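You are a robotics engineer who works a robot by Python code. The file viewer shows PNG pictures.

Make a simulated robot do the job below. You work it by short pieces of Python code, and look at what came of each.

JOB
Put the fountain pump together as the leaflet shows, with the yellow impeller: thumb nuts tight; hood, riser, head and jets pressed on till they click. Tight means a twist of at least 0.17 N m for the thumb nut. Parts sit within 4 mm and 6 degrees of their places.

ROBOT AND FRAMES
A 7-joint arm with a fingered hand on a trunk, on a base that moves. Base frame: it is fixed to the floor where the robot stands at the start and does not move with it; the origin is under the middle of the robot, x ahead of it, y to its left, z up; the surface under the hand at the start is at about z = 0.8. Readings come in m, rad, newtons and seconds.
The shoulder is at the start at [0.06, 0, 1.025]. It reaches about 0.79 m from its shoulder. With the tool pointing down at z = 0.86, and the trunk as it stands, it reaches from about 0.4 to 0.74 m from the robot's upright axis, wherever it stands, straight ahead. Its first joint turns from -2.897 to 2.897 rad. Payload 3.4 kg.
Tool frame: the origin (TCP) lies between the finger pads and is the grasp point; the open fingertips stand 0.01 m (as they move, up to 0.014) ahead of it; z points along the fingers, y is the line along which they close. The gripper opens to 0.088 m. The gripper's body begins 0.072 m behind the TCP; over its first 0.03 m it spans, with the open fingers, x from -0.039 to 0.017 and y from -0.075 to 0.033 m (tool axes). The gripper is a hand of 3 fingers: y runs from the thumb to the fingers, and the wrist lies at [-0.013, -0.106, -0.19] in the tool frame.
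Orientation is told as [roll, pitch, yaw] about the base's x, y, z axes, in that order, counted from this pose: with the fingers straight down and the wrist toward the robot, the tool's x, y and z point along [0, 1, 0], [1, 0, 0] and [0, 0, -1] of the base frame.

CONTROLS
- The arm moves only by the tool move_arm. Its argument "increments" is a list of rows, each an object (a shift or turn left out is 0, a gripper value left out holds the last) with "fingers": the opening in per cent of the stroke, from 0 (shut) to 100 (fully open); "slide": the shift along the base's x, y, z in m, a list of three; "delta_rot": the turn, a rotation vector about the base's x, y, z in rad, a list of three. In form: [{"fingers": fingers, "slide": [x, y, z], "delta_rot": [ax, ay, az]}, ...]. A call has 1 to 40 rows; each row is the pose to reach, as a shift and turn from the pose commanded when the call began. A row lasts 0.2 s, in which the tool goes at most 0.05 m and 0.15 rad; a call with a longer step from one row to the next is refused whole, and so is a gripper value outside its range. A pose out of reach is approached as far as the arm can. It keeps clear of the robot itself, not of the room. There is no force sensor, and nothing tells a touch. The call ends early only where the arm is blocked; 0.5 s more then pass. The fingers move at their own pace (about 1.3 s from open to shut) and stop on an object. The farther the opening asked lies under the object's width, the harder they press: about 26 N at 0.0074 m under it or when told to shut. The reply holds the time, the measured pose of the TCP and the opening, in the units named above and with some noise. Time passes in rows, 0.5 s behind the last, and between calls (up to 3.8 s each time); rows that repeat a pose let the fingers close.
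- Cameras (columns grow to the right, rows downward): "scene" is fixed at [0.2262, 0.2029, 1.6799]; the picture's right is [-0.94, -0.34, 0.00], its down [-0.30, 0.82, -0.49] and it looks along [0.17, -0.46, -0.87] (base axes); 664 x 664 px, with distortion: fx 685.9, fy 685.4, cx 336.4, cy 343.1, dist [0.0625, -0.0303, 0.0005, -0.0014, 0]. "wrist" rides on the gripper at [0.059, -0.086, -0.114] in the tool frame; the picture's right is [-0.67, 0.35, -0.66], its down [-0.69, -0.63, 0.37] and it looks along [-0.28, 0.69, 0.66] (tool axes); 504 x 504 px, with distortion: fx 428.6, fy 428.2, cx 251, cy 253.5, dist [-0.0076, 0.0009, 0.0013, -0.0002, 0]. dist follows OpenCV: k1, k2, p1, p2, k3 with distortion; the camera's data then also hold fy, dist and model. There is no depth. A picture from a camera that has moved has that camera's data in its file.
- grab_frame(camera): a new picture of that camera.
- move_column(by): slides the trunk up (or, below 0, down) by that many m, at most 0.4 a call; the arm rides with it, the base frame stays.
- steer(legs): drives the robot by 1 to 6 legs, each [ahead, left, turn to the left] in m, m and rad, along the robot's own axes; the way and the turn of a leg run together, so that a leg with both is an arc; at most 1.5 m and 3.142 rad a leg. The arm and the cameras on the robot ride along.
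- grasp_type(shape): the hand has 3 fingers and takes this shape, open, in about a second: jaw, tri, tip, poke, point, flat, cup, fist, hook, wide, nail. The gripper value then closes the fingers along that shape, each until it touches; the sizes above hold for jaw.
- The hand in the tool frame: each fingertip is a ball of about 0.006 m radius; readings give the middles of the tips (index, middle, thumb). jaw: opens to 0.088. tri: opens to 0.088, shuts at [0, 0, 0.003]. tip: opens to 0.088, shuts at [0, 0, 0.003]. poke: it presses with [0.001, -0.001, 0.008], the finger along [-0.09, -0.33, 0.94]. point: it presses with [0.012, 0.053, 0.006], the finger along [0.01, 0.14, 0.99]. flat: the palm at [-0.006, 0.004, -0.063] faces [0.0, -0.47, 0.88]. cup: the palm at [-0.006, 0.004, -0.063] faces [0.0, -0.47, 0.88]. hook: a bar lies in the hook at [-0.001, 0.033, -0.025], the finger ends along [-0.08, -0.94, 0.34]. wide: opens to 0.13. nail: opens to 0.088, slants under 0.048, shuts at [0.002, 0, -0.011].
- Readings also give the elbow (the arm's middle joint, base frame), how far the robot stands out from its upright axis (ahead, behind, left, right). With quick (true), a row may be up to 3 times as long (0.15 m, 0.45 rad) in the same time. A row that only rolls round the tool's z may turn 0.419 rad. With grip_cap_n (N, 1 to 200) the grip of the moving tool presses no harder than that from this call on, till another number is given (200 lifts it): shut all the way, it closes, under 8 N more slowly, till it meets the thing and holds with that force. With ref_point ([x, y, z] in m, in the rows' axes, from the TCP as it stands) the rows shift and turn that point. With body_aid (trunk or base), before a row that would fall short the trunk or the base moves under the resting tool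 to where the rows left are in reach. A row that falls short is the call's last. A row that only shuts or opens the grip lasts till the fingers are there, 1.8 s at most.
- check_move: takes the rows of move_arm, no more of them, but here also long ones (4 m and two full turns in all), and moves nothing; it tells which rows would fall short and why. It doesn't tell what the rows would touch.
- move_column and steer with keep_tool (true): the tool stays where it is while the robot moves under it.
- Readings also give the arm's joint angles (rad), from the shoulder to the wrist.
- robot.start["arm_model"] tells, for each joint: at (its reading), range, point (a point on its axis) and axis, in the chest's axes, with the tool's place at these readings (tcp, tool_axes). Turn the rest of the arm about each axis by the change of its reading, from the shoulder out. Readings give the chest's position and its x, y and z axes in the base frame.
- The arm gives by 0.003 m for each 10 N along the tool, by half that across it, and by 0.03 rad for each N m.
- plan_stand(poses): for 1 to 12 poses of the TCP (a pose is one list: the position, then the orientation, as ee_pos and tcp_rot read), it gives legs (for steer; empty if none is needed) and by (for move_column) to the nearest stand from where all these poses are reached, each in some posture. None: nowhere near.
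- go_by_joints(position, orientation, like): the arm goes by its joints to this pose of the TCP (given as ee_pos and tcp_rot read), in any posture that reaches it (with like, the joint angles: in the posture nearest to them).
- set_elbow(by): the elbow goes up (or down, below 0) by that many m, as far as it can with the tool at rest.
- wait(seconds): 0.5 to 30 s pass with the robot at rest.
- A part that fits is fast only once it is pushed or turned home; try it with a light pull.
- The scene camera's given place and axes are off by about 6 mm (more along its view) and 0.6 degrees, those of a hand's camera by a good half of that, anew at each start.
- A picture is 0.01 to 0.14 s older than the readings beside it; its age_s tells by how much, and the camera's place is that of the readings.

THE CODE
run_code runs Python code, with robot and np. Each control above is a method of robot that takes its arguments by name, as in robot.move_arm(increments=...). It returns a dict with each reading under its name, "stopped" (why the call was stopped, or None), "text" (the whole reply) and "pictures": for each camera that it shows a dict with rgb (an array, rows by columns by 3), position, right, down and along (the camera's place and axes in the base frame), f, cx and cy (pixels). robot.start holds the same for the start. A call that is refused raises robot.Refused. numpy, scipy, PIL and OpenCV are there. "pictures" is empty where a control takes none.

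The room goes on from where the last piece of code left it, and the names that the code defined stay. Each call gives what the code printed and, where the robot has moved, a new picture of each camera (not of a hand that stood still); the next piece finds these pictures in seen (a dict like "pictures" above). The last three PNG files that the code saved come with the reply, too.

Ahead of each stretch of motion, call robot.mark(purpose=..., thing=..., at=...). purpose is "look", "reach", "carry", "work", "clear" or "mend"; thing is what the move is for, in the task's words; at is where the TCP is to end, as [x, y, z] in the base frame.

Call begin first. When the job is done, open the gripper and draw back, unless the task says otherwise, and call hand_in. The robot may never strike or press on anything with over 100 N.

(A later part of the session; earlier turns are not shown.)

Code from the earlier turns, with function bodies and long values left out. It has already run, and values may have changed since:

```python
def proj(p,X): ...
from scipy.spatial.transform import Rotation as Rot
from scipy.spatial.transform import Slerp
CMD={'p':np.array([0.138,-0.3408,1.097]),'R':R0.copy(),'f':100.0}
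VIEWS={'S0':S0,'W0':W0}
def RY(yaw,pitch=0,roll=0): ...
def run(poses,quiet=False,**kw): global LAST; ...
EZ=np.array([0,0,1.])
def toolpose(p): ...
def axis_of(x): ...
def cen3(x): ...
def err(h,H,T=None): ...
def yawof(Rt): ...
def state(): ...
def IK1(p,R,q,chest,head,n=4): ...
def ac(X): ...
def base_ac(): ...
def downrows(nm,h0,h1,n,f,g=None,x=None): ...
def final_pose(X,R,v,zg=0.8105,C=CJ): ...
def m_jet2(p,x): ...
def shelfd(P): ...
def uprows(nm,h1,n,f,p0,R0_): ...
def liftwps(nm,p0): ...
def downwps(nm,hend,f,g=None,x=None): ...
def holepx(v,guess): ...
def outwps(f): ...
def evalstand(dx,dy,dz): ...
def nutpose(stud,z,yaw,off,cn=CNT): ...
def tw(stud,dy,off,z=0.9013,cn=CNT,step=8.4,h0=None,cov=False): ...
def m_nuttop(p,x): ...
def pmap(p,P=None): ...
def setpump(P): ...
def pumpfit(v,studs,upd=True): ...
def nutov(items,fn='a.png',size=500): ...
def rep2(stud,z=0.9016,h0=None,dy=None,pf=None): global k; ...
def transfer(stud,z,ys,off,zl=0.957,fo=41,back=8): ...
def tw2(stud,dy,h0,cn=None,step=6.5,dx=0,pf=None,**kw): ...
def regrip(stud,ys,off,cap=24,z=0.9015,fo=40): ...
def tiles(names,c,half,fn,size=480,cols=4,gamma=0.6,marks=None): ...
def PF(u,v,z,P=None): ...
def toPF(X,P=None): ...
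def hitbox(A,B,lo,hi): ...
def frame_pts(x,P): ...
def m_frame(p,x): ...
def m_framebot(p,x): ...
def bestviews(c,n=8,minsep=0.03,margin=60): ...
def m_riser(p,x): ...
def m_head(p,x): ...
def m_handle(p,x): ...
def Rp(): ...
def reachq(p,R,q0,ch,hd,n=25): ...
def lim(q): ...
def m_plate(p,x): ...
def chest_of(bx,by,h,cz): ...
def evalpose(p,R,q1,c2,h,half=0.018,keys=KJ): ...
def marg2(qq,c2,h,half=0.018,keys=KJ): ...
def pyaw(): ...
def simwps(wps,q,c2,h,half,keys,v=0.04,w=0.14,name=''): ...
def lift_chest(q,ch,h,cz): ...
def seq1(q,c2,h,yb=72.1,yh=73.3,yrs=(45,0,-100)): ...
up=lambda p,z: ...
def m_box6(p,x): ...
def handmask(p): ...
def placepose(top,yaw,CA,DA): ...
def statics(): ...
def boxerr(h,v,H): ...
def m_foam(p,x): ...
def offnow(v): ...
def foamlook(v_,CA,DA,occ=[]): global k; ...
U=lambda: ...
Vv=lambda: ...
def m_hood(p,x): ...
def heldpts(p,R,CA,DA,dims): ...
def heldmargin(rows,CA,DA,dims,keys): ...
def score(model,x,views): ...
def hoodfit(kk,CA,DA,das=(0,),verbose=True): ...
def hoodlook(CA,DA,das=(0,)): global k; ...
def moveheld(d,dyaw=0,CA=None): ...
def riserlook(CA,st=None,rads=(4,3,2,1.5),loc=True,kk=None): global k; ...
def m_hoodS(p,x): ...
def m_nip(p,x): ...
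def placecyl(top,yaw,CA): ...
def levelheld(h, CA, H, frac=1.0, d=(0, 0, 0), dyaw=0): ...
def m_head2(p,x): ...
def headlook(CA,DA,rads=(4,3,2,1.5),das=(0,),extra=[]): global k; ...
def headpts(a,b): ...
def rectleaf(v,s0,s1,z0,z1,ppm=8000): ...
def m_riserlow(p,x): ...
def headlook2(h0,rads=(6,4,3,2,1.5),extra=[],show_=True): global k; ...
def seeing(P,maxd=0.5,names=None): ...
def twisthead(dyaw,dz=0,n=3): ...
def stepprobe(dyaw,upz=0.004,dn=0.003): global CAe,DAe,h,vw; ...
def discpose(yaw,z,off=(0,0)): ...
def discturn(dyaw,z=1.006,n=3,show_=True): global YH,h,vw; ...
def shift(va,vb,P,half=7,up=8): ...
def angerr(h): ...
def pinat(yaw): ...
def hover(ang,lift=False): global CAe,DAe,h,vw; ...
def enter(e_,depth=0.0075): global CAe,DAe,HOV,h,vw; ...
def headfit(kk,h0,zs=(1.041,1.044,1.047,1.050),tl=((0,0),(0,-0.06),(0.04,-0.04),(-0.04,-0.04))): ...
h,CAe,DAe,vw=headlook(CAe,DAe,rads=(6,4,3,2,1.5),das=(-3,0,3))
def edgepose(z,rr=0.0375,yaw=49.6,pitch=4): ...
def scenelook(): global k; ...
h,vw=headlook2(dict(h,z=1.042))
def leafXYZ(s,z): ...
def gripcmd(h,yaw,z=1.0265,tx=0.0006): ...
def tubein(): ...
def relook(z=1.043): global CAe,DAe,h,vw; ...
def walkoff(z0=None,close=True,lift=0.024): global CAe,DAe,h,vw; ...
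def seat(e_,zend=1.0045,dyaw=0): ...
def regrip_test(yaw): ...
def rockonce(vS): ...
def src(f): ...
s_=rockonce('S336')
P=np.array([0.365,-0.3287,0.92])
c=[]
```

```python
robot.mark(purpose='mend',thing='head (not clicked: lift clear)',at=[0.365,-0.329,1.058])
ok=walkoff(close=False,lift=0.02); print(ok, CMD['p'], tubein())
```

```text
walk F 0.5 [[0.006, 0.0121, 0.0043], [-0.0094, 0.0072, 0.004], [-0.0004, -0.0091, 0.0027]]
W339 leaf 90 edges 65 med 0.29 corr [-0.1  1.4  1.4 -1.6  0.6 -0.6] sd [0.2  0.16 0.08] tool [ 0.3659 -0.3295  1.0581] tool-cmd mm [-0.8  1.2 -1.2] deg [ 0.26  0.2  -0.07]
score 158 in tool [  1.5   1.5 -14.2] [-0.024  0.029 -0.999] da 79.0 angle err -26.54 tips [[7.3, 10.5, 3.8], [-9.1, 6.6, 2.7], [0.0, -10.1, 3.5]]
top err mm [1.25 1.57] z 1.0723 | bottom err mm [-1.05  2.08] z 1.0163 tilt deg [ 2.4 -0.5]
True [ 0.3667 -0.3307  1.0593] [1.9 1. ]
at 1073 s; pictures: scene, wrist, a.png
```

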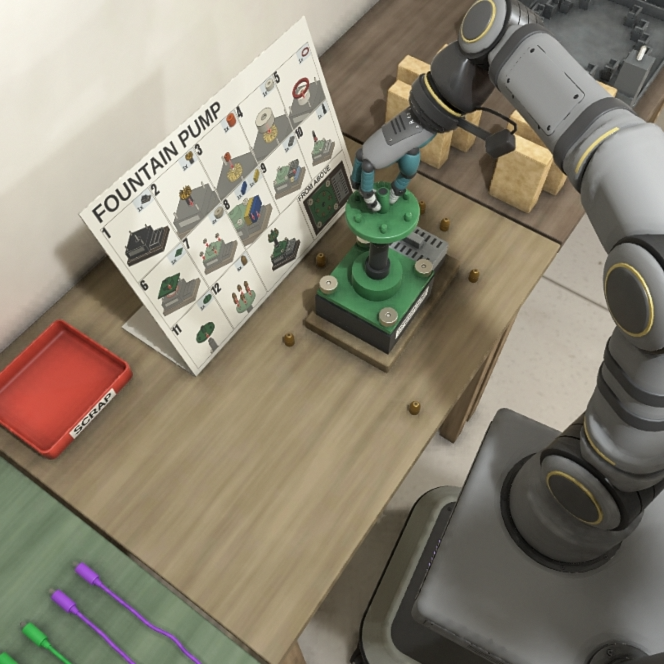

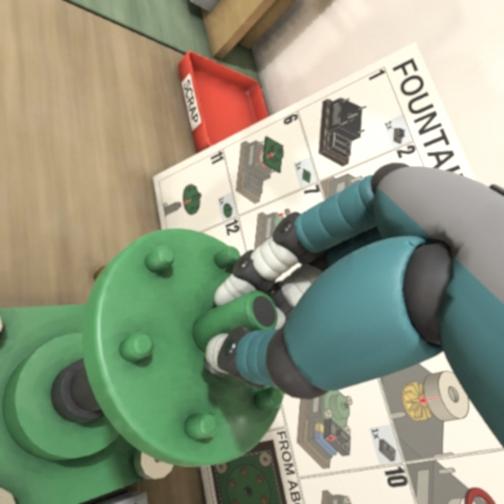

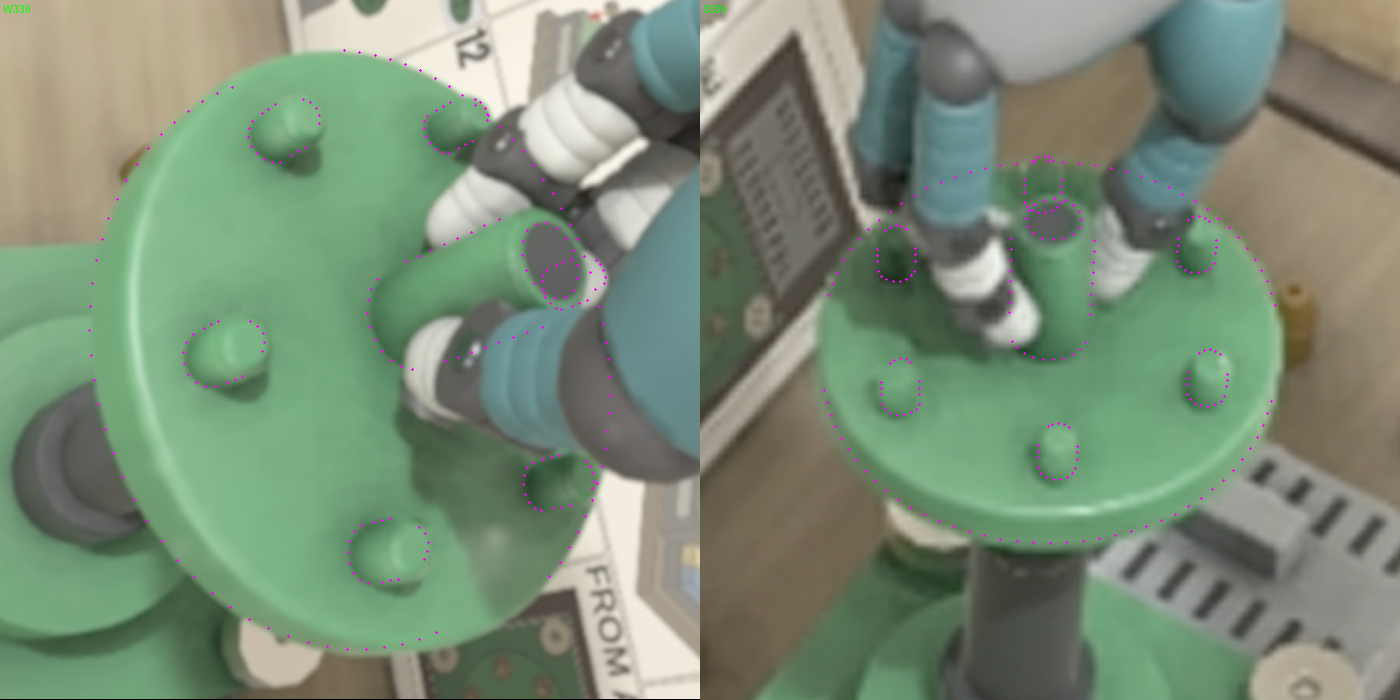

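```python
ABS=93.5
robot.mark(purpose='mend',thing='head (find the angle at which it slides on)',at=[0.365,-0.329,1.033])
e_=hover(34.5)
def peck_in(e_,over=0.0035):
    p1_,R1_=levelheld(h,CAe,0.056,1.0,d=(-e_[0],-e_[1],0))
    z1=e_[2]+0.0044
    r=run([(p1_-EZ*0.001,R1_,0),(p1_-EZ*(z1-0.003),R1_,0),(p1_-EZ*z1,R1_,0),(p1_-EZ*(z1+over),R1_,0)],quiet=True)
    print('peck F',round((r['ee_pos'][2]-CMD['p'][2])/0.0003,1), r['fingertips']); return p1_,R1_
HOV2=dict(CA=CAe,DA=DAe,e=e_.copy())
p1_,R1_=peck_in(e_); relook(1.048); print('depth mm',round(1000*(0.9974-(h['z']-0.056)),1))
```

```text
W340 leaf 90 edges 59 med 0.3 corr [ 0.5  0.4  0.2 -1.2  0.4  0.9] sd [0.19 0.14 0.08] tool [ 0.3654 -0.3317  1.0415] tool-cmd mm [-0.7  0.7 -1.9] deg [ 0.33  0.46 -0.04]
score 170 in tool [  1.9   1.2 -14.3] [-0.02   0.024 -1.   ] da 76.59 angle err -27.86 tips [[7.3, 10.5, 3.8], [-9.1, 6.6, 2.7], [0.5, -9.9, 3.5]]
top err mm [-0.31 -0.24] z 1.0558 | bottom err mm [-0.18 -0.22] z 0.9998 tilt deg [-0.1 -0. ]
peck F 3.3 [[0.0073, 0.0105, 0.0038], [-0.0091, 0.0066, 0.0027], [0.0005, -0.0099, 0.0035]]
W341 leaf 90 edges 58 med 0.3 corr [ 0.7  0.   0.7 -2.   0.7  1.3] sd [0.18 0.14 0.08] tool [ 0.3646 -0.3316  1.0339] tool-cmd mm [-1.8  0.6  0.8] deg [ 0.33  0.17 -0.04]
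score 156 in tool [  1.9   1.2 -14.7] angle err -27.76
top err mm [-1.98  0.02] z 1.0486 | bottom err mm [-0.99  0.31] z 0.9926 tilt deg [-1.  -0.3]
tube in tool [2.2 1. ]
depth mm 4.8
at 1076 s; pictures: scene, wrist, a.png
```

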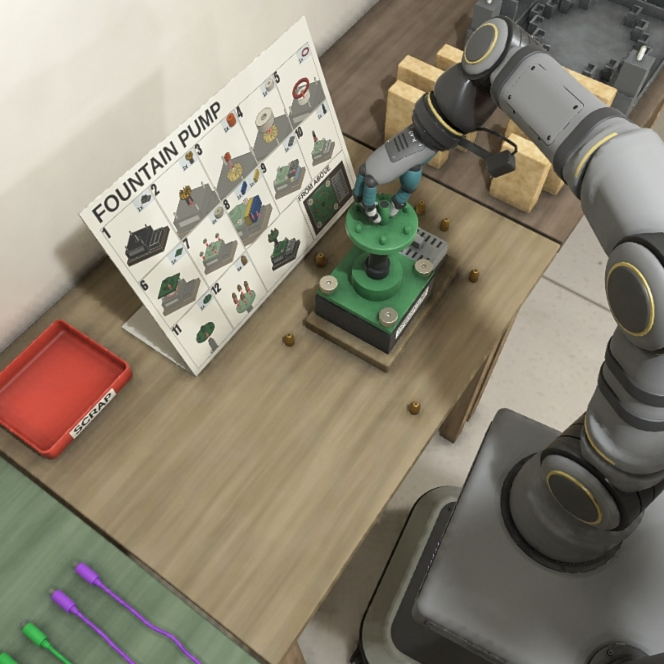

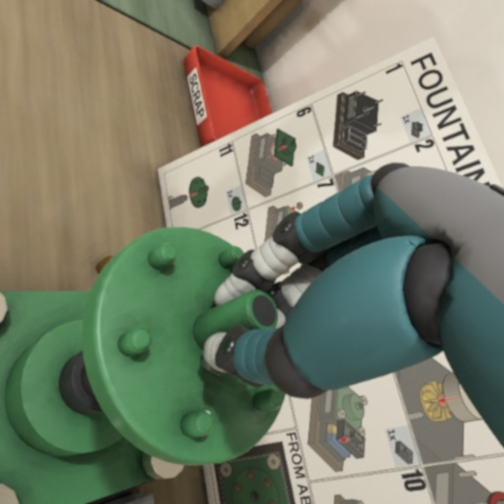

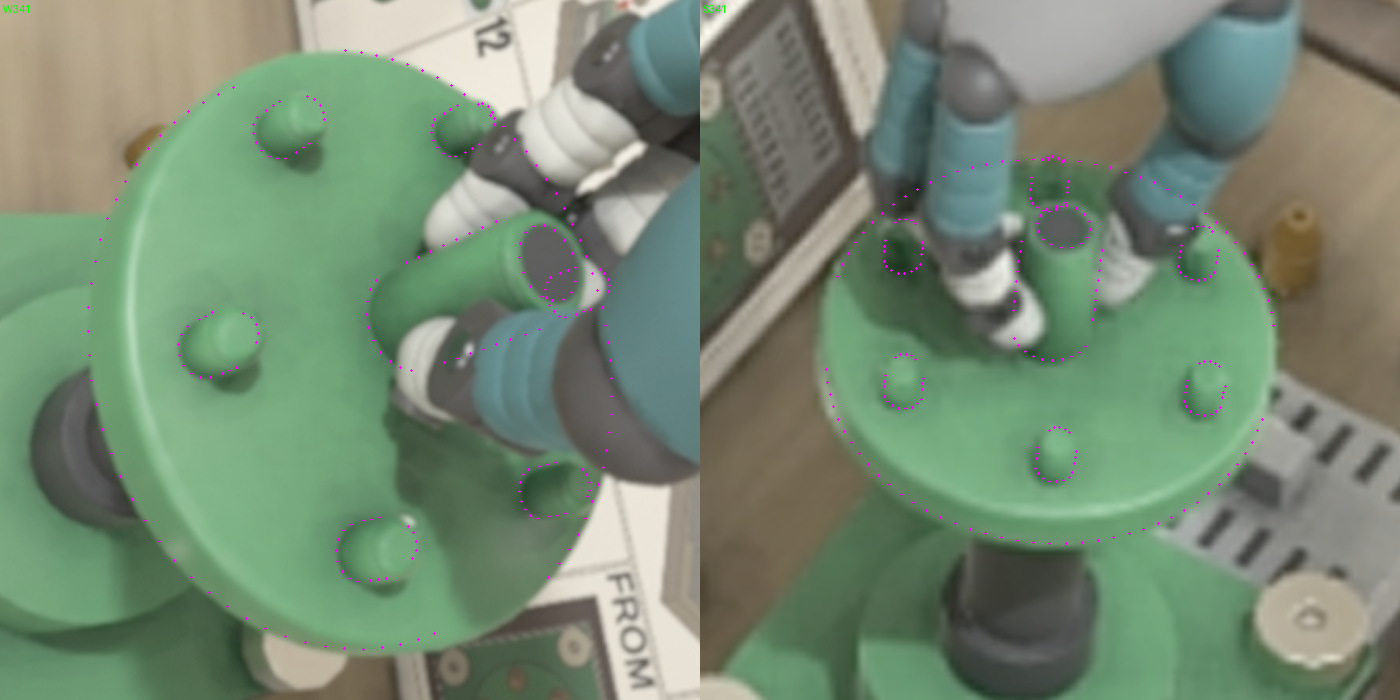

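```python
import io,contextlib
PK={'R':R1_.copy(),'bt':HOV2['CA'][0]-HOV2['CA'][1]*0.056}
PK['b']=CMD['p']+CMD['R']@PK['bt']; PK['abs']=92.2; PK['hist']=[]
def quiet_relook(z):
    buf=io.StringIO()
    with contextlib.redirect_stdout(buf): relook(z)
    return buf.getvalue()
def peck(step,L=0.004):
    global h
    top_=cen3(h)[:2]-np.array([0.3649,-0.3289]); corr_=-0.5*np.clip(top_,-0.002,0.002)
    b0=PK['b'].copy(); b1=b0+np.r_[corr_,0]; H=0.008
    def P(fr,dz): 
        Rr=Rot.from_rotvec(EZ*np.radians(step*fr)).as_matrix()@PK['R']; return (b0+(b1-b0)*fr+EZ*dz-Rr@PK['bt'],Rr,0)
    seq=[(0.1,H),(0.55,H+L+0.001),(1,H+L),(1,H-0.002),(1,0)] if L<0.008 else [(0,H),(0.3,H+L*0.7),(0.7,H+L),(1,H+L*0.8),(1,H+0.004),(1,H-0.002),(1,0)]
    poses=[P(*s) for s in seq]; r=run(poses,quiet=True); PK['R']=poses[-1][1]; PK['b']=b1
    a0=h['a']; h=dict(h,a=h['a']+np.radians(step)); txt=quiet_relook(1.0485); PK['abs']+=np.degrees(h['a']-a0)
    d=1000*(0.9974-(h['z']-0.056)); t_,_=toolpose(VIEWS[vw]); F=(r['ee_pos'][2]-CMD['p'][2])/0.0003
    PK['hist'].append((PK['abs'],d,F))
    print(vw,'hand',round(np.degrees(yawof(CMD['R'])),1),'abs',round(PK['abs'],1),'err',round(angerr(h),1),'depth',round(d,1),'F',round(F,1),'dz',round(1000*(t_[2]-CMD['p'][2]),1),'top',np.round(1000*(cen3(h)[:2]-[0.3649,-0.3289]),1),'tilt',np.round(np.degrees([h['tx'],h['ty']]),1),'in tool',np.round(1000*CAe[0],1),r['fingertips'],r['joint angles'],txt.split('score')[1][:5])
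    return d,r
d,r=peck(11.5,0.018)
if d<6.2: d,r=peck(11.5,0.018)
```

```text
W342 hand 44.6 abs 102.0 err -17.9 depth 3.8 F 9.3 dz 1.6 top [ 0.2 -1.6] tilt [ 0.1 -1.1] in tool [  1.7   0.8 -14.9] [[0.0047, 0.0122, 0.0043], [-0.0089, 0.0063, 0.0025], [0.0023, -0.0102, 0.0035]] [0.424, 0.173, -0.4, 1.632, 0.742, 1.473, -1.841]  111 
W343 hand 56.1 abs 110.8 err -9.2 depth 4.3 F 4.9 dz 1.2 top [-1.3  0.6] tilt [-1.7  1.1] in tool [  1.5   1.2 -14.9] [[0.0047, 0.0122, 0.0043], [-0.0085, 0.0073, 0.0027], [0.0002, -0.0096, 0.0026]] [0.447, 0.25, -0.375, 1.538, 0.726, 1.609, -1.988]  148
at 1079 s; pictures: scene, wrist, a.png
```

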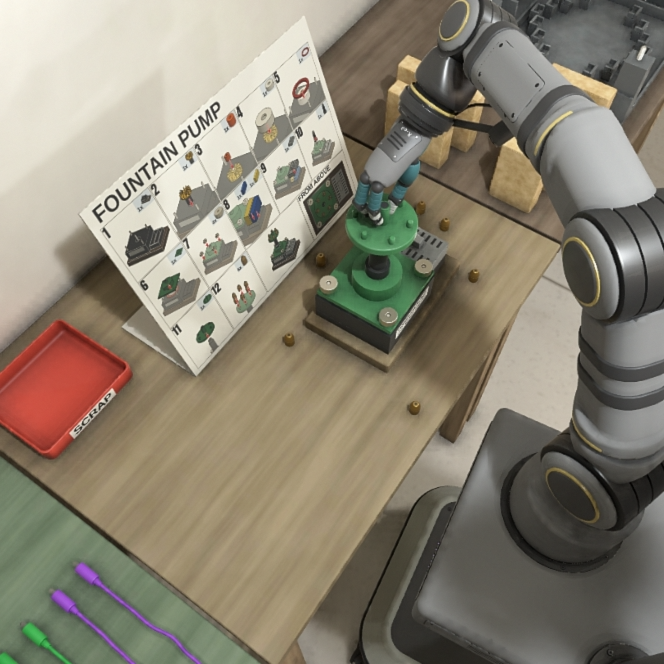

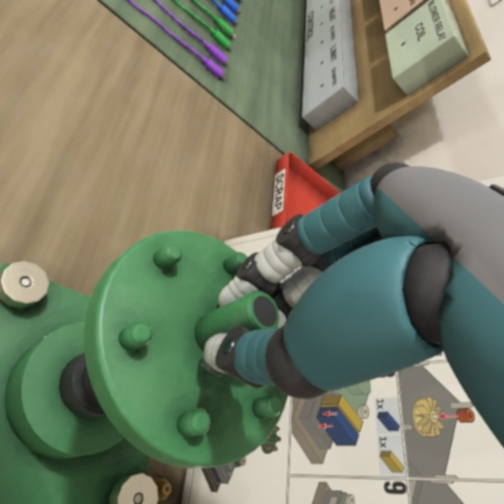

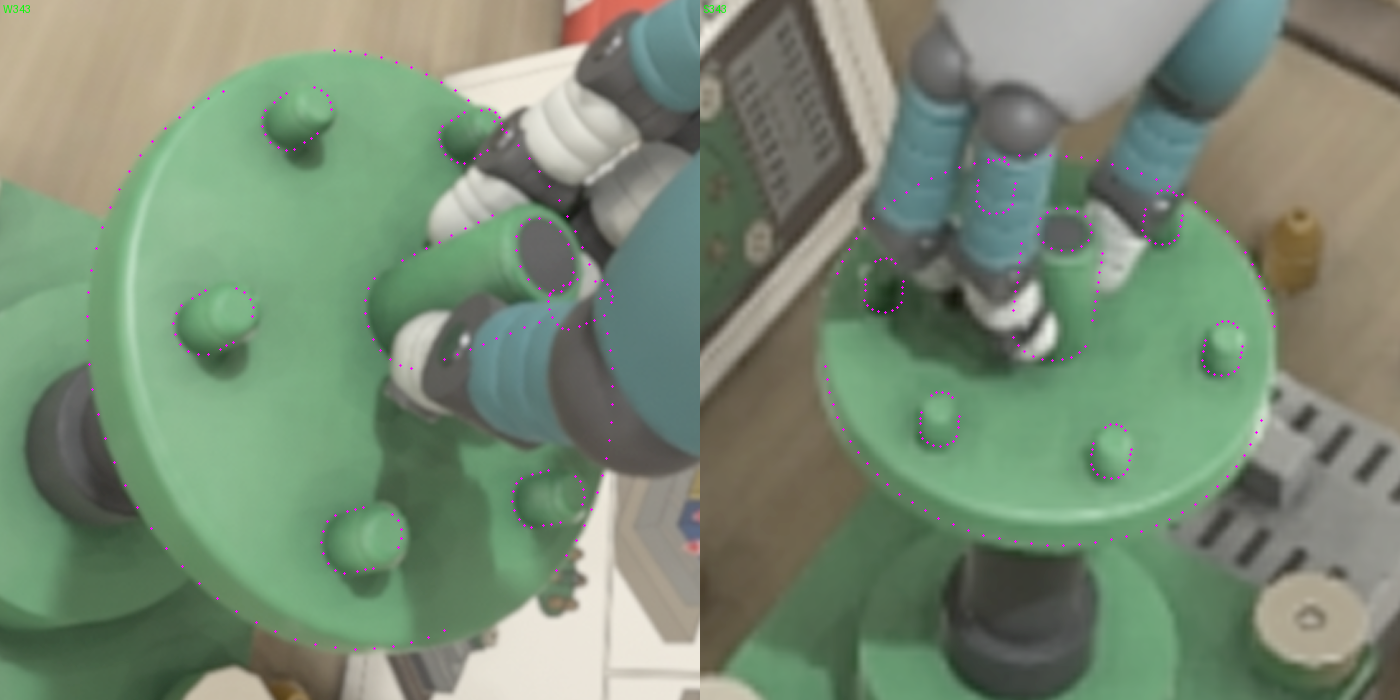

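```python
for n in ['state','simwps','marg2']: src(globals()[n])
st=state()
def yawsweep(y1):
    y0=np.degrees(yawof(CMD['R'])); wps=[]
    for y in np.arange(y0,y1,np.sign(y1-y0)*10)[1:]:
        wps.append((np.array([0.366,-0.331,1.035]),RY(y),0))
    return wps
try:
    print(simwps(yawsweep(125)))
    print(simwps(yawsweep(-105)))
except Exception as e: print('ERR',e)
```

```text
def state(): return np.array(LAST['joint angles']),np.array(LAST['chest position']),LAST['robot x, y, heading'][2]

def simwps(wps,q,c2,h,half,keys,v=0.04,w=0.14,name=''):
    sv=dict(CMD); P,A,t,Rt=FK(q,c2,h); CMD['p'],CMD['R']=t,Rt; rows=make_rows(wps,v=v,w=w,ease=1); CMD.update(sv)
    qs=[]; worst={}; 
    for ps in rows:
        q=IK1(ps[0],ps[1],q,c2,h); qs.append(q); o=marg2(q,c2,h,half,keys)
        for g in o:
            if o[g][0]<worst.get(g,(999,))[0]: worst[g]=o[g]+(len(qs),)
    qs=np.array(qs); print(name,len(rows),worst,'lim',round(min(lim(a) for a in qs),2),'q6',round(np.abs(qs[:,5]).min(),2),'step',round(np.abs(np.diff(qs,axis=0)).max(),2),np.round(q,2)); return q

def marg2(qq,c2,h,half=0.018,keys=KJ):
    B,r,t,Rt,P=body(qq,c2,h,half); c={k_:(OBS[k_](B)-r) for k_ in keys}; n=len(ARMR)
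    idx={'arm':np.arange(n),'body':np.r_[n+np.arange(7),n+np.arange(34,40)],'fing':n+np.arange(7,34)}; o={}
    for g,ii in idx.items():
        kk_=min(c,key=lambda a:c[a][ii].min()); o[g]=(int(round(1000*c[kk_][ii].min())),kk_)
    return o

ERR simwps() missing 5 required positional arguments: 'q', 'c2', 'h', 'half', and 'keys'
at 1079 s; pictures: none, as the robot has not moved
```

```python
q_,c2_,hd_=state()
for y1,sg in ((135,1),(-120,-1)):
    q=q_.copy(); y0=np.degrees(yawof(CMD['R']))
    for y in np.arange(y0,y1,sg*5)[1:]:
        q=IK1(np.array([0.365,-0.329,1.035]),RY(y),q,c2_,hd_)
        if round((y-y0)/5)%3==0: print(round(y),np.round(q,2),round(lim(q),2),marg2(q,c2_,hd_,0.012,['leaf','wall','wedge']))
```

```text
71 [ 0.45  0.36 -0.34  1.39  0.66  1.78 -2.14] 0.23 {'arm': (223, 'leaf'), 'body': (213, 'leaf'), 'fing': (200, 'leaf')}
86 [ 0.46  0.45 -0.3   1.26  0.59  1.91 -2.32] 0.09 {'arm': (208, 'leaf'), 'body': (202, 'leaf'), 'fing': (203, 'leaf')}
101 [ 0.46  0.52 -0.26  1.15  0.5   2.03 -2.5 ] -0.02 {'arm': (194, 'leaf'), 'body': (193, 'leaf'), 'fing': (203, 'leaf')}
116 [ 0.44  0.57 -0.22  1.06  0.38  2.12 -2.71] -0.11 {'arm': (179, 'leaf'), 'body': (182, 'leaf'), 'fing': (198, 'leaf')}
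131 [ 0.41  0.6  -0.18  1.01  0.23  2.17 -2.93] -0.16 {'arm': (167, 'leaf'), 'body': (174, 'leaf'), 'fing': (193, 'leaf')}
41 [ 0.41  0.15 -0.4   1.65  0.71  1.44 -1.76] 0.56 {'arm': (254, 'leaf'), 'body': (210, 'leaf'), 'fing': (191, 'leaf')}
26 [ 0.37  0.04 -0.4   1.78  0.68  1.25 -1.54] 0.76 {'arm': (268, 'leaf'), 'body': (208, 'leaf'), 'fing': (187, 'leaf')}
11 [ 0.35 -0.08 -0.38  1.89  0.61  1.05 -1.28] 0.68 {'arm': (279, 'leaf'), 'body': (207, 'leaf'), 'fing': (185, 'leaf')}
-4 [ 0.36 -0.17 -0.31  1.98  0.48  0.87 -0.95] 0.59 {'arm': (287, 'leaf'), 'body': (207, 'leaf'), 'fing': (185, 'leaf')}
-19 [ 0.41 -0.23 -0.19  2.05  0.28  0.74 -0.55] 0.52 {'arm': (291, 'leaf'), 'body': (207, 'leaf'), 'fing': (186, 'leaf')}
-34 [ 0.51 -0.27 -0.02  2.08  0.05  0.68 -0.08] 0.49 {'arm': (291, 'leaf'), 'body': (209, 'leaf'), 'fing': (185, 'leaf')}
-49 [ 0.63 -0.27  0.17  2.08 -0.19  0.71  0.38] 0.49 {'arm': (287, 'leaf'), 'body': (211, 'leaf'), 'fing': (187, 'leaf')}
-64 [ 0.72 -0.24  0.33  2.04 -0.38  0.82  0.81] 0.52 {'arm': (279, 'leaf'), 'body': (213, 'leaf'), 'fing': (191, 'leaf')}
-79 [ 0.78 -0.18  0.46  1.98 -0.53  0.99  1.17] 0.59 {'arm': (267, 'leaf'), 'body': (216, 'leaf'), 'fing': (196, 'leaf')}
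-94 [ 0.79 -0.08  0.54  1.89 -0.62  1.19  1.48] 0.68 {'arm': (254, 'leaf'), 'body': (200, 'leaf'), 'fing': (201, 'leaf')}
-109 [ 0.77  0.04  0.58  1.77 -0.68  1.4   1.74] 0.61 {'arm': (238, 'leaf'), 'body': (177, 'leaf'), 'fing': (204, 'leaf')}
at 1079 s; pictures: none, as the robot has not moved
```

```python
d,r=peck(11.0)
if d<6.2: d,r=peck(13.0)
```

```text
W344 hand 67.1 abs 123.5 err 3.5 depth 5.0 F 4.6 dz 0.5 top [ 2.5 -0.1] tilt [2.  0.4] in tool [  0.1   1.9 -14.8] [[0.0047, 0.0122, 0.0043], [-0.0085, 0.0073, 0.0027], [-0.0009, -0.0103, 0.0023]] [0.468, 0.335, -0.347, 1.426, 0.705, 1.73, -2.114]  151 
W345 hand 80.1 abs 136.9 err 17.0 depth 5.1 F 3.6 dz 0.9 top [1.6 0.4] tilt [0.7 0.5] in tool [  0.2   2.1 -14.2] [[0.0047, 0.0122, 0.0043], [-0.0085, 0.0073, 0.0027], [-0.0009, -0.0103, 0.0023]] [0.436, 0.426, -0.374, 1.307, 0.672, 1.874, -2.278]  138
at 1082 s; pictures: scene, wrist, a.png
```

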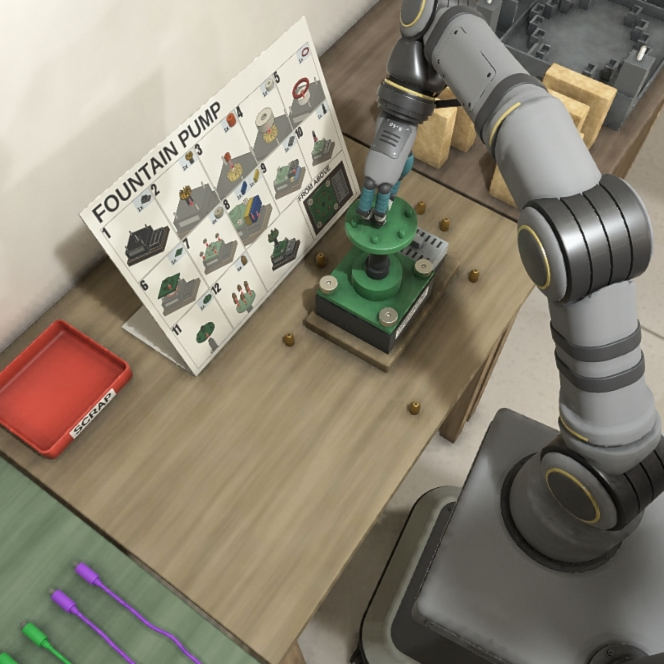

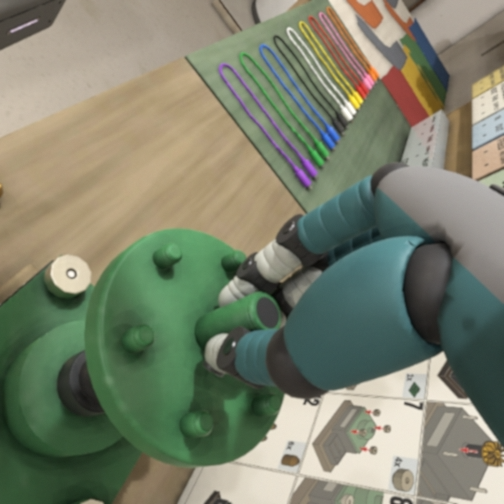

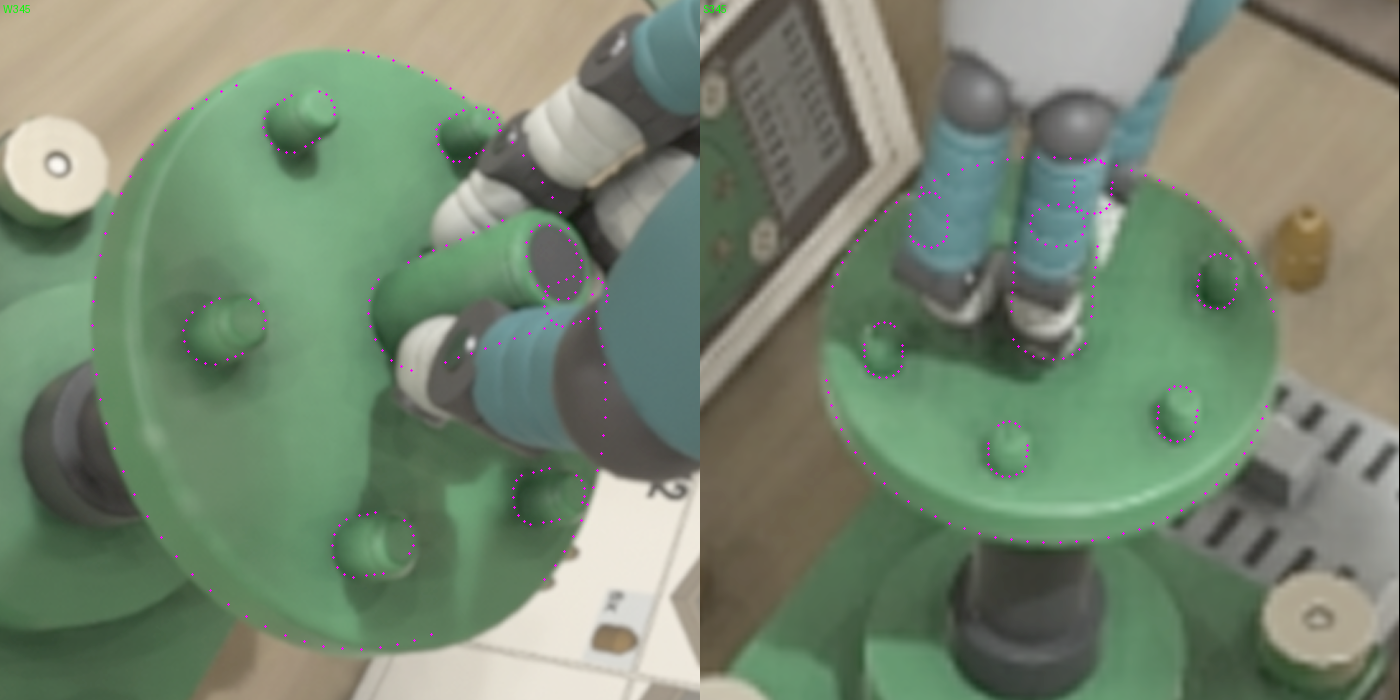

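```python
def turnback(y1,zg=1.0355):
    pc,Rc=CMD['p'].copy(),CMD['R']; y0=np.degrees(yawof(Rc)); c_=np.r_[cen3(h)[:2]*0.5+0.5*np.array([0.3649,-0.3289]),zg]-np.array([-0.0014,0.0012,0])
    poses=[(pc+EZ*0.002,Rc,0),(pc+EZ*0.0025,Rc,32),((pc+c_)/2+EZ*0.002,Slerp([0,1],Rot.from_matrix([Rc,RY(y0-4)]))(1).as_matrix(),32)]
    n=int(np.ceil(abs(y1-y0+4)/8.3))
    for y in np.linspace(y0-4,y1,n+1)[1:]: poses.append((c_,RY(y),32))
    r=run(poses,quiet=True); print(r['joint angles'],r['fingertips']); relook(1.0485); return r
robot.mark(purpose='mend',thing='head (take a new hold to turn it further)',at=[0.365,-0.329,1.035])
a_before=h['a']; r=turnback(-100); print('turned',np.degrees(h['a']-a_before))
```

```text
[0.682, -0.024, 0.464, 1.834, -0.661, 1.281, 1.597] [[0.0046, 0.0202, 0.004], [-0.0099, 0.0201, 0.0032], [-0.0002, -0.0214, 0.0019]]
W346 leaf 0 edges 38 med 0.49 corr [-0.9 -0.5  0.4 -0.3  0.3 -0.6] sd [0.28 0.26 0.32] tool [ 0.3657 -0.331   1.0345] tool-cmd mm [-1.4 -1.1 -1. ] deg [-0.25 -0.1  -0.09]
score 131 in tool [ -0.5  -3.3 -14.2] angle err 16.79
top err mm [-0.24  1.7 ] z 1.0487 | bottom err mm [0.46 0.93] z 0.9927 tilt deg [-0.7  0.8]
tube in tool [-0.3 -3.2]
turned -0.18774400477510564
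at 1089 s; pictures: scene, wrist, a.png
```

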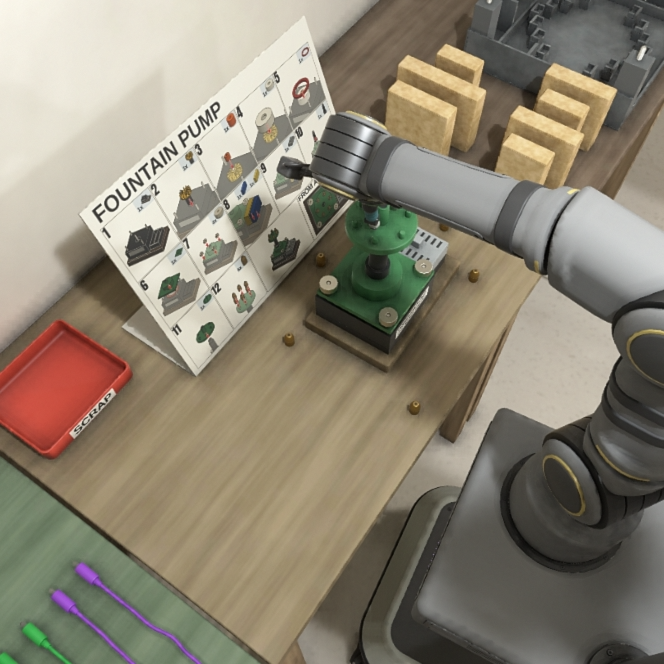

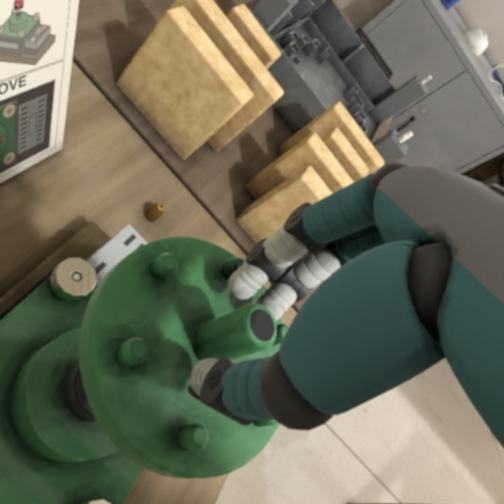

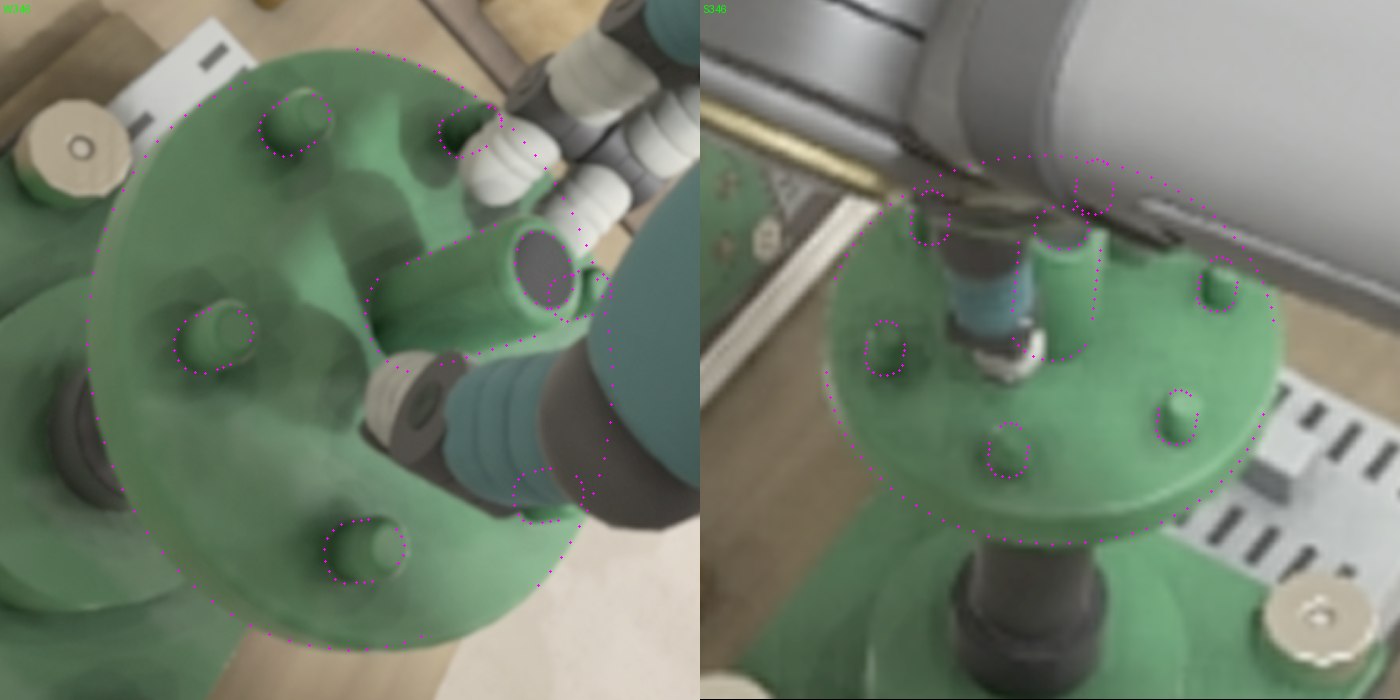

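```python
def regrab(step,tx=0.0008):
    global h,CAe,DAe,vw
    ti=tubein()/1000; Rc=CMD['R']; pg=CMD['p']+Rc@np.array([ti[0]-tx,ti[1]-0.0005,0])
    Rr=Rot.from_rotvec(EZ*np.radians(step)).as_matrix()@Rc; Rm=Rot.from_rotvec(EZ*np.radians(step/2)).as_matrix()@Rc
    poses=[(pg,Rc,24),(pg,Rc,0),(pg,Rc,0),(pg+EZ*0.004,Rc,0),(pg+EZ*0.0075,Rm,0),(pg+EZ*0.0075,Rr,0)]
    r=run(poses,quiet=True,grip_cap_n=11); print(r['fingertips'])
    CAe=(np.array([tx+0.0005,0.001,CAe[0][2]]),np.array([0,0,-1.0]))
    h,CAe,DAe,vw=headlook(CAe,DAe,rads=(9,6,4,3,2,1.5),das=(-6,0,6)); return err(h,0.056,np.array([0.3651,-0.3289,0.9974]))
robot.mark(purpose='mend',thing='head (find the angle at which it slides on)',at=[0.365,-0.329,1.033])
a_before=h['a']; e_=regrab(10); PK['abs']+=np.degrees(h['a']-a_before); print(PK['abs'])
```

```text
[[0.0062, 0.0133, 0.0028], [-0.0101, 0.0065, 0.0031], [0.0004, -0.0108, 0.0021]]
W347 leaf 22 edges 48 med 0.36 corr [-0.2 -0.2 -0.1 -0.1 -1.  -0.7] sd [0.21 0.24 0.15] tool [ 0.3648 -0.3263  1.0409] tool-cmd mm [-1.9 -0.3 -2.1] deg [-0.2  -0.26 -0.29]
score 132 in tool [  2.1   0.8 -15.1] [ 0.025  0.001 -1.   ] da 253.07 angle err 25.32 tips [[6.2, 13.3, 2.8], [-10.1, 6.5, 3.1], [0.4, -10.8, 2.1]]
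top err mm [1.69 1.84] z 1.056 | bottom err mm [0.54 1.71] z 1.0 tilt deg [1.2 0.1]
145.46585190332132
at 1091 s; pictures: scene, wrist, a.png
```

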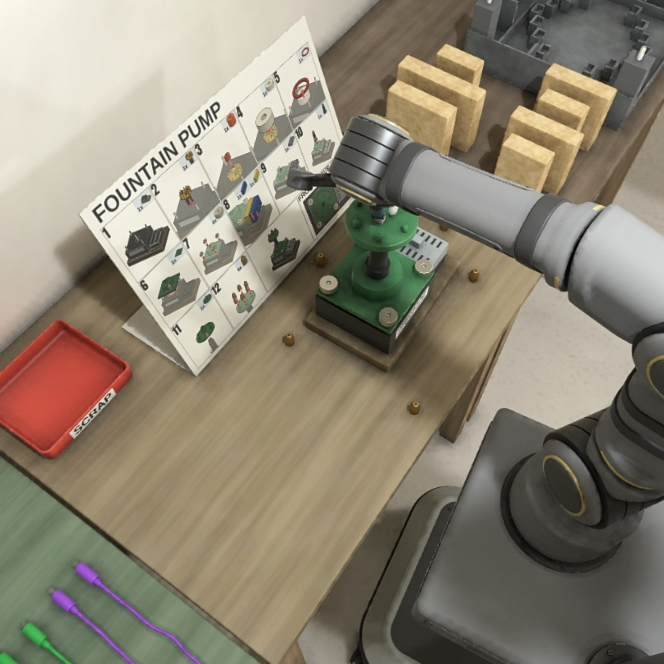

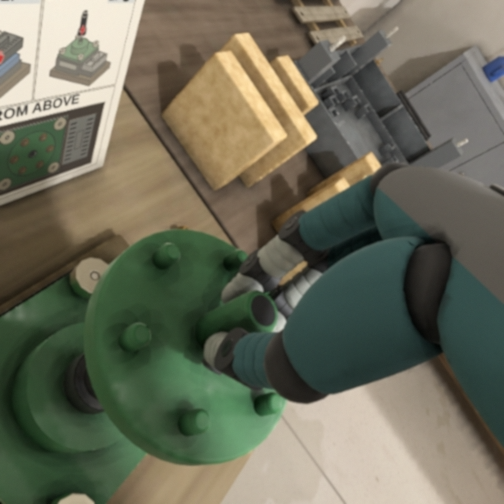

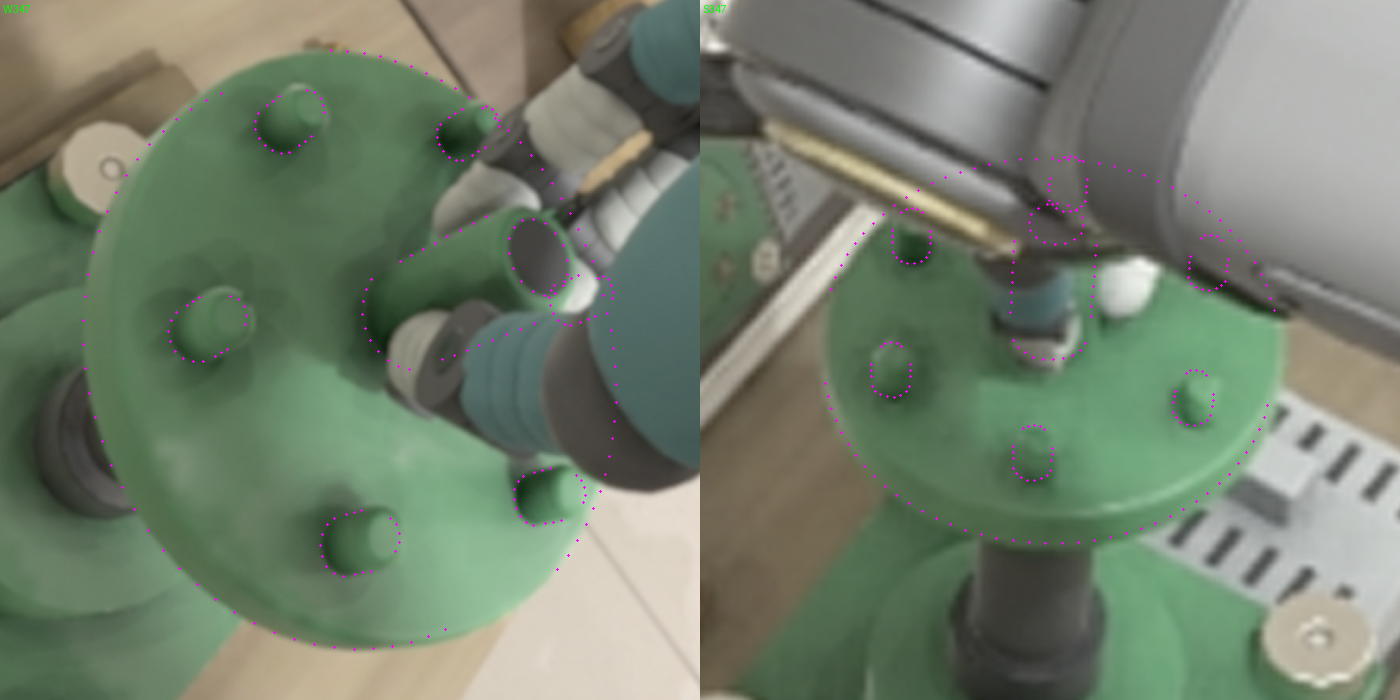

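```python
PK['bt']=CAe[0]-CAe[1]*0.056
p1_,R1_=peck_in(e_,0.0042); PK['R']=R1_.copy(); PK['b']=CMD['p']+CMD['R']@PK['bt']
quiet_relook(1.0485); d=1000*(0.9974-(h['z']-0.056)); print('depth',round(d,1),'top',np.round(1000*(cen3(h)[:2]-[0.3649,-0.3289]),1),tubein())
def peckrun(n,ymax=82):
    global d,r
    for i in range(n):
        ti=tubein()
        if d>6.3 or not(-2.5<ti[0]<4) or np.linalg.norm(cen3(h)[:2]-[0.3649,-0.3289])>0.004: print('stop',d,ti); break
        step=float(np.clip((np.round(PK['abs']/12)+1)*12-PK['abs']+0.7,9,14))
        if np.degrees(yawof(CMD['R']))+step>ymax: print('end of range'); break
        d,r=peck(step)
peckrun(5)
```

```text
peck F 5.5 [[0.0062, 0.0133, 0.0028], [-0.0101, 0.0065, 0.0031], [0.0004, -0.0108, 0.0021]]
depth 4.4 top [-0.9  0.5] [1.8 0.8]
W349 hand -78.8 abs 158.0 err -22.1 depth 3.3 F 11.5 dz 2.5 top [1.9 1. ] tilt [0.6 0.1] in tool [  2.5   1.  -15.7] [[0.0065, 0.0135, 0.0027], [-0.009, 0.0068, 0.003], [0.0, -0.0085, 0.0024]] [0.672, -0.187, 0.36, 1.997, -0.538, 0.974, 1.196]  132 
W350 hand -68.1 abs 168.7 err -11.4 depth 3.3 F 9.5 dz 2.6 top [ 1.  -0.9] tilt [-0.1 -1.8] in tool [  2.2   1.6 -15.7] [[0.0065, 0.0135, 0.0027], [-0.0085, 0.0069, 0.0043], [0.0, -0.0085, 0.0024]] [0.644, -0.236, 0.272, 2.046, -0.438, 0.848, 0.932]  118 
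W351 hand -56.1 abs 179.8 err -0.4 depth 3.0 F 7.1 dz 2.8 top [ 0.4 -0.7] tilt [-0.1 -2.1] in tool [  2.2   1.6 -15.8] [[0.0065, 0.0135, 0.0027], [-0.0092, 0.0052, 0.0028], [0.0008, -0.009, 0.0019]] [0.588, -0.267, 0.155, 2.079, -0.297, 0.745, 0.609]  150 
W352 hand -43.2 abs 192.8 err 12.6 depth 2.9 F 6.5 dz 2.7 top [0.3 0.6] tilt [-0.3 -0.6] in tool [  2.5   1.1 -16. ] [[0.0043, 0.013, 0.0034], [-0.0092, 0.0052, 0.0028], [0.0008, -0.009, 0.0019]] [0.492, -0.278, 0.0, 2.093, -0.11, 0.682, 0.22]  161 
W353 hand -31.3 abs 205.1 err 24.9 depth 3.5 F 5.8 dz 2.7 top [-0.2 -0.3] tilt [-0.5 -1.5] in tool [  2.3   1.4 -15.4] [[0.0064, 0.0132, 0.0035], [-0.0088, 0.0063, 0.0039], [0.0008, -0.009, 0.0019]] [0.393, -0.265, -0.157, 2.079, 0.086, 0.684, -0.162]  151
at 1099 s; pictures: scene, wrist, a.png
```

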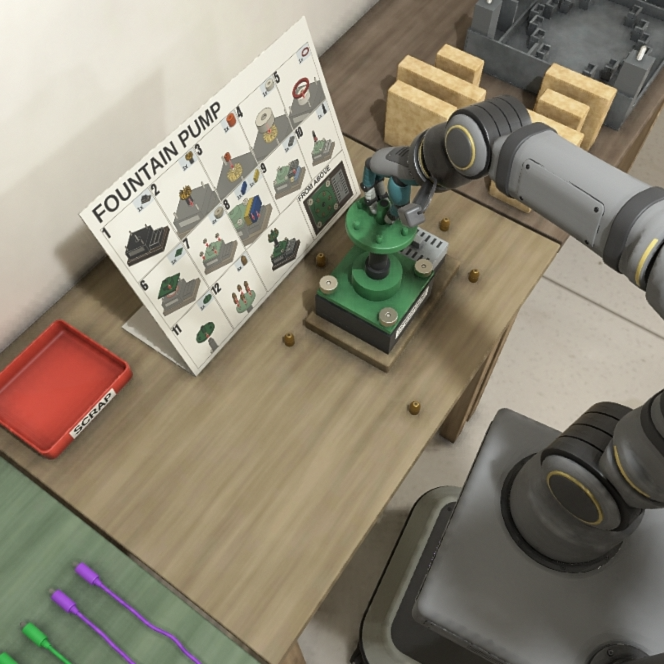

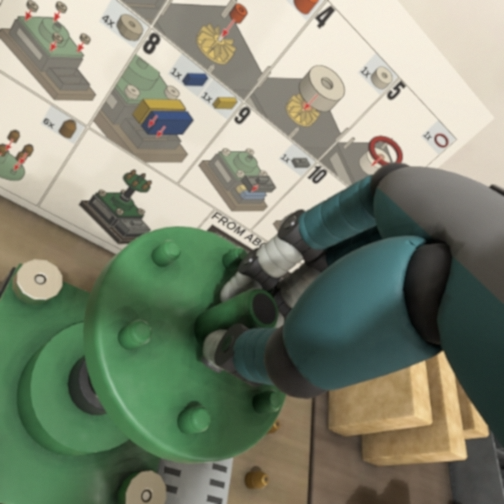

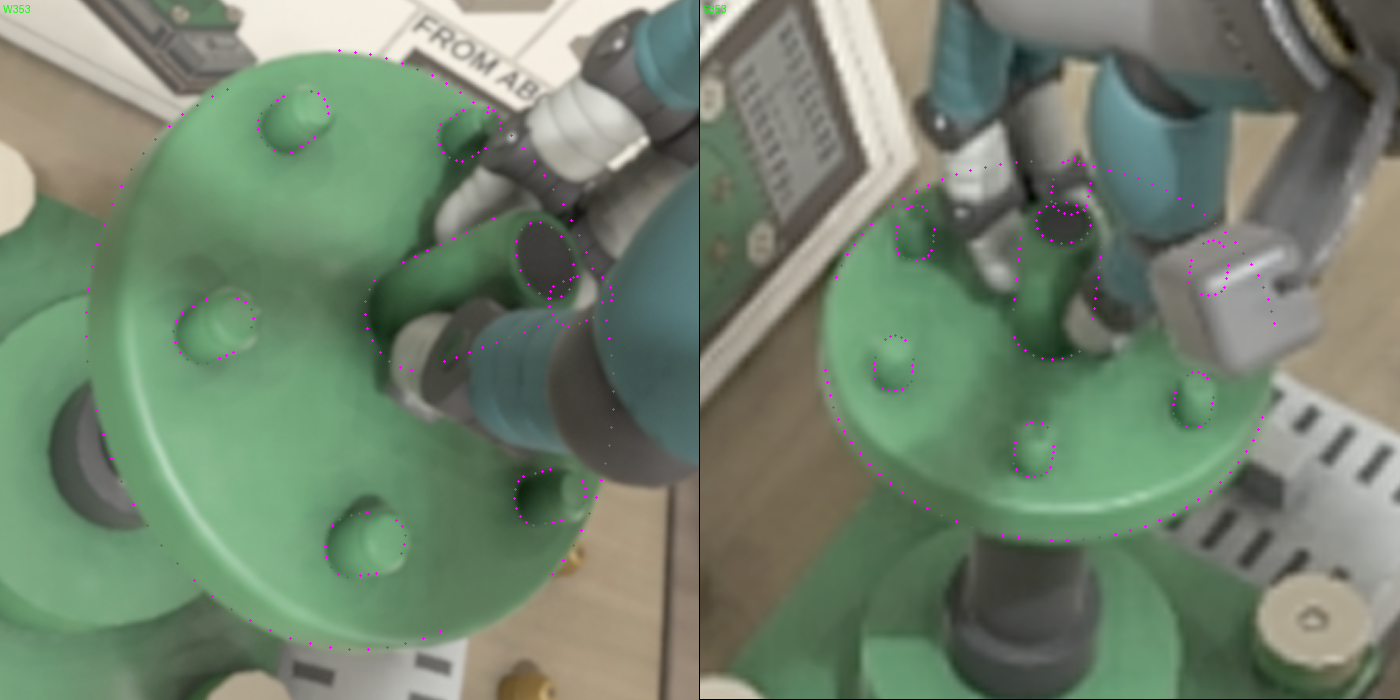

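```python
CEN=np.array([0.3651,-0.3290])
def peck(step,L=0.004,g=0.7):
    global h
    bot=(cen3(h)-0.056*axis_of(h))[:2]-CEN; d0=1000*(0.9974-(h['z']-0.056))
    topm=cen3(h)[:2]-CEN; mid=0.4*topm+0.6*bot
    corr_=-g*np.clip(bot if d0<4.0 else mid,-0.002,0.002); w_=np.cross(axis_of(h),EZ)*(0.6 if d0<4.0 else 0.3)
    b0=PK['b'].copy(); b1=b0+np.r_[corr_,0]; H=0.0085
    def P(fr,dz): 
        Rr=Rot.from_rotvec(EZ*np.radians(step*fr)).as_matrix()@Rot.from_rotvec(w_*fr).as_matrix()@PK['R']; return (b0+(b1-b0)*fr+EZ*dz-Rr@PK['bt'],Rr,0)
    seq=[(0.1,H),(0.6,H+L+0.001),(1,H+L),(1,H-0.002),(1,0)]
    poses=[P(*s) for s in seq]; r=run(poses,quiet=True); PK['R']=poses[-1][1]; PK['b']=b1
    a0=h['a']; h=dict(h,a=h['a']+np.radians(step)); txt=quiet_relook(1.050); PK['abs']+=np.degrees(h['a']-a0)
    d=1000*(0.9974-(h['z']-0.056)); t_,_=toolpose(VIEWS[vw]); F=(r['ee_pos'][2]-CMD['p'][2])/0.0003
    PK['hist'].append((PK['abs'],d,F))
    print(vw,'hand',round(np.degrees(yawof(CMD['R'])),1),'abs',round(PK['abs'],1),'depth',round(d,1),'F',round(F,1),'dz',round(1000*(t_[2]-CMD['p'][2]),1),'bot',np.round(1000*((cen3(h)-0.056*axis_of(h))[:2]-CEN),1),'tilt',np.round(np.degrees([h['tx'],h['ty']]),1),'in tool',np.round(1000*CAe[0],1),txt.split('score')[1][:5])
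    return d,r
peckrun(4)
```

```text
W354 hand -19.7 abs 216.1 depth 5.1 F 1.7 dz 1.3 bot [0.  0.9] tilt [-1.   1.4] in tool [  2.9   0.9 -15.2]  139 
W355 hand -7.1 abs 229.1 depth 4.1 F 11.8 dz 2.5 bot [-0.1  0.7] tilt [ 0.5 -2.2] in tool [  2.    1.7 -15. ]  170 
W356 hand 4.5 abs 240.9 depth 3.7 F 8.1 dz 2.9 bot [-0.4  0.5] tilt [0.9 0.2] in tool [  2.2   1.7 -15. ]  174 
W357 hand 16.3 abs 252.9 depth 4.6 F 6.4 dz 2.1 bot [-0.1  0.4] tilt [ 0.8 -1.2] in tool [  1.7   2.  -14.9]  155
at 1105 s; pictures: scene, wrist, a.png
```

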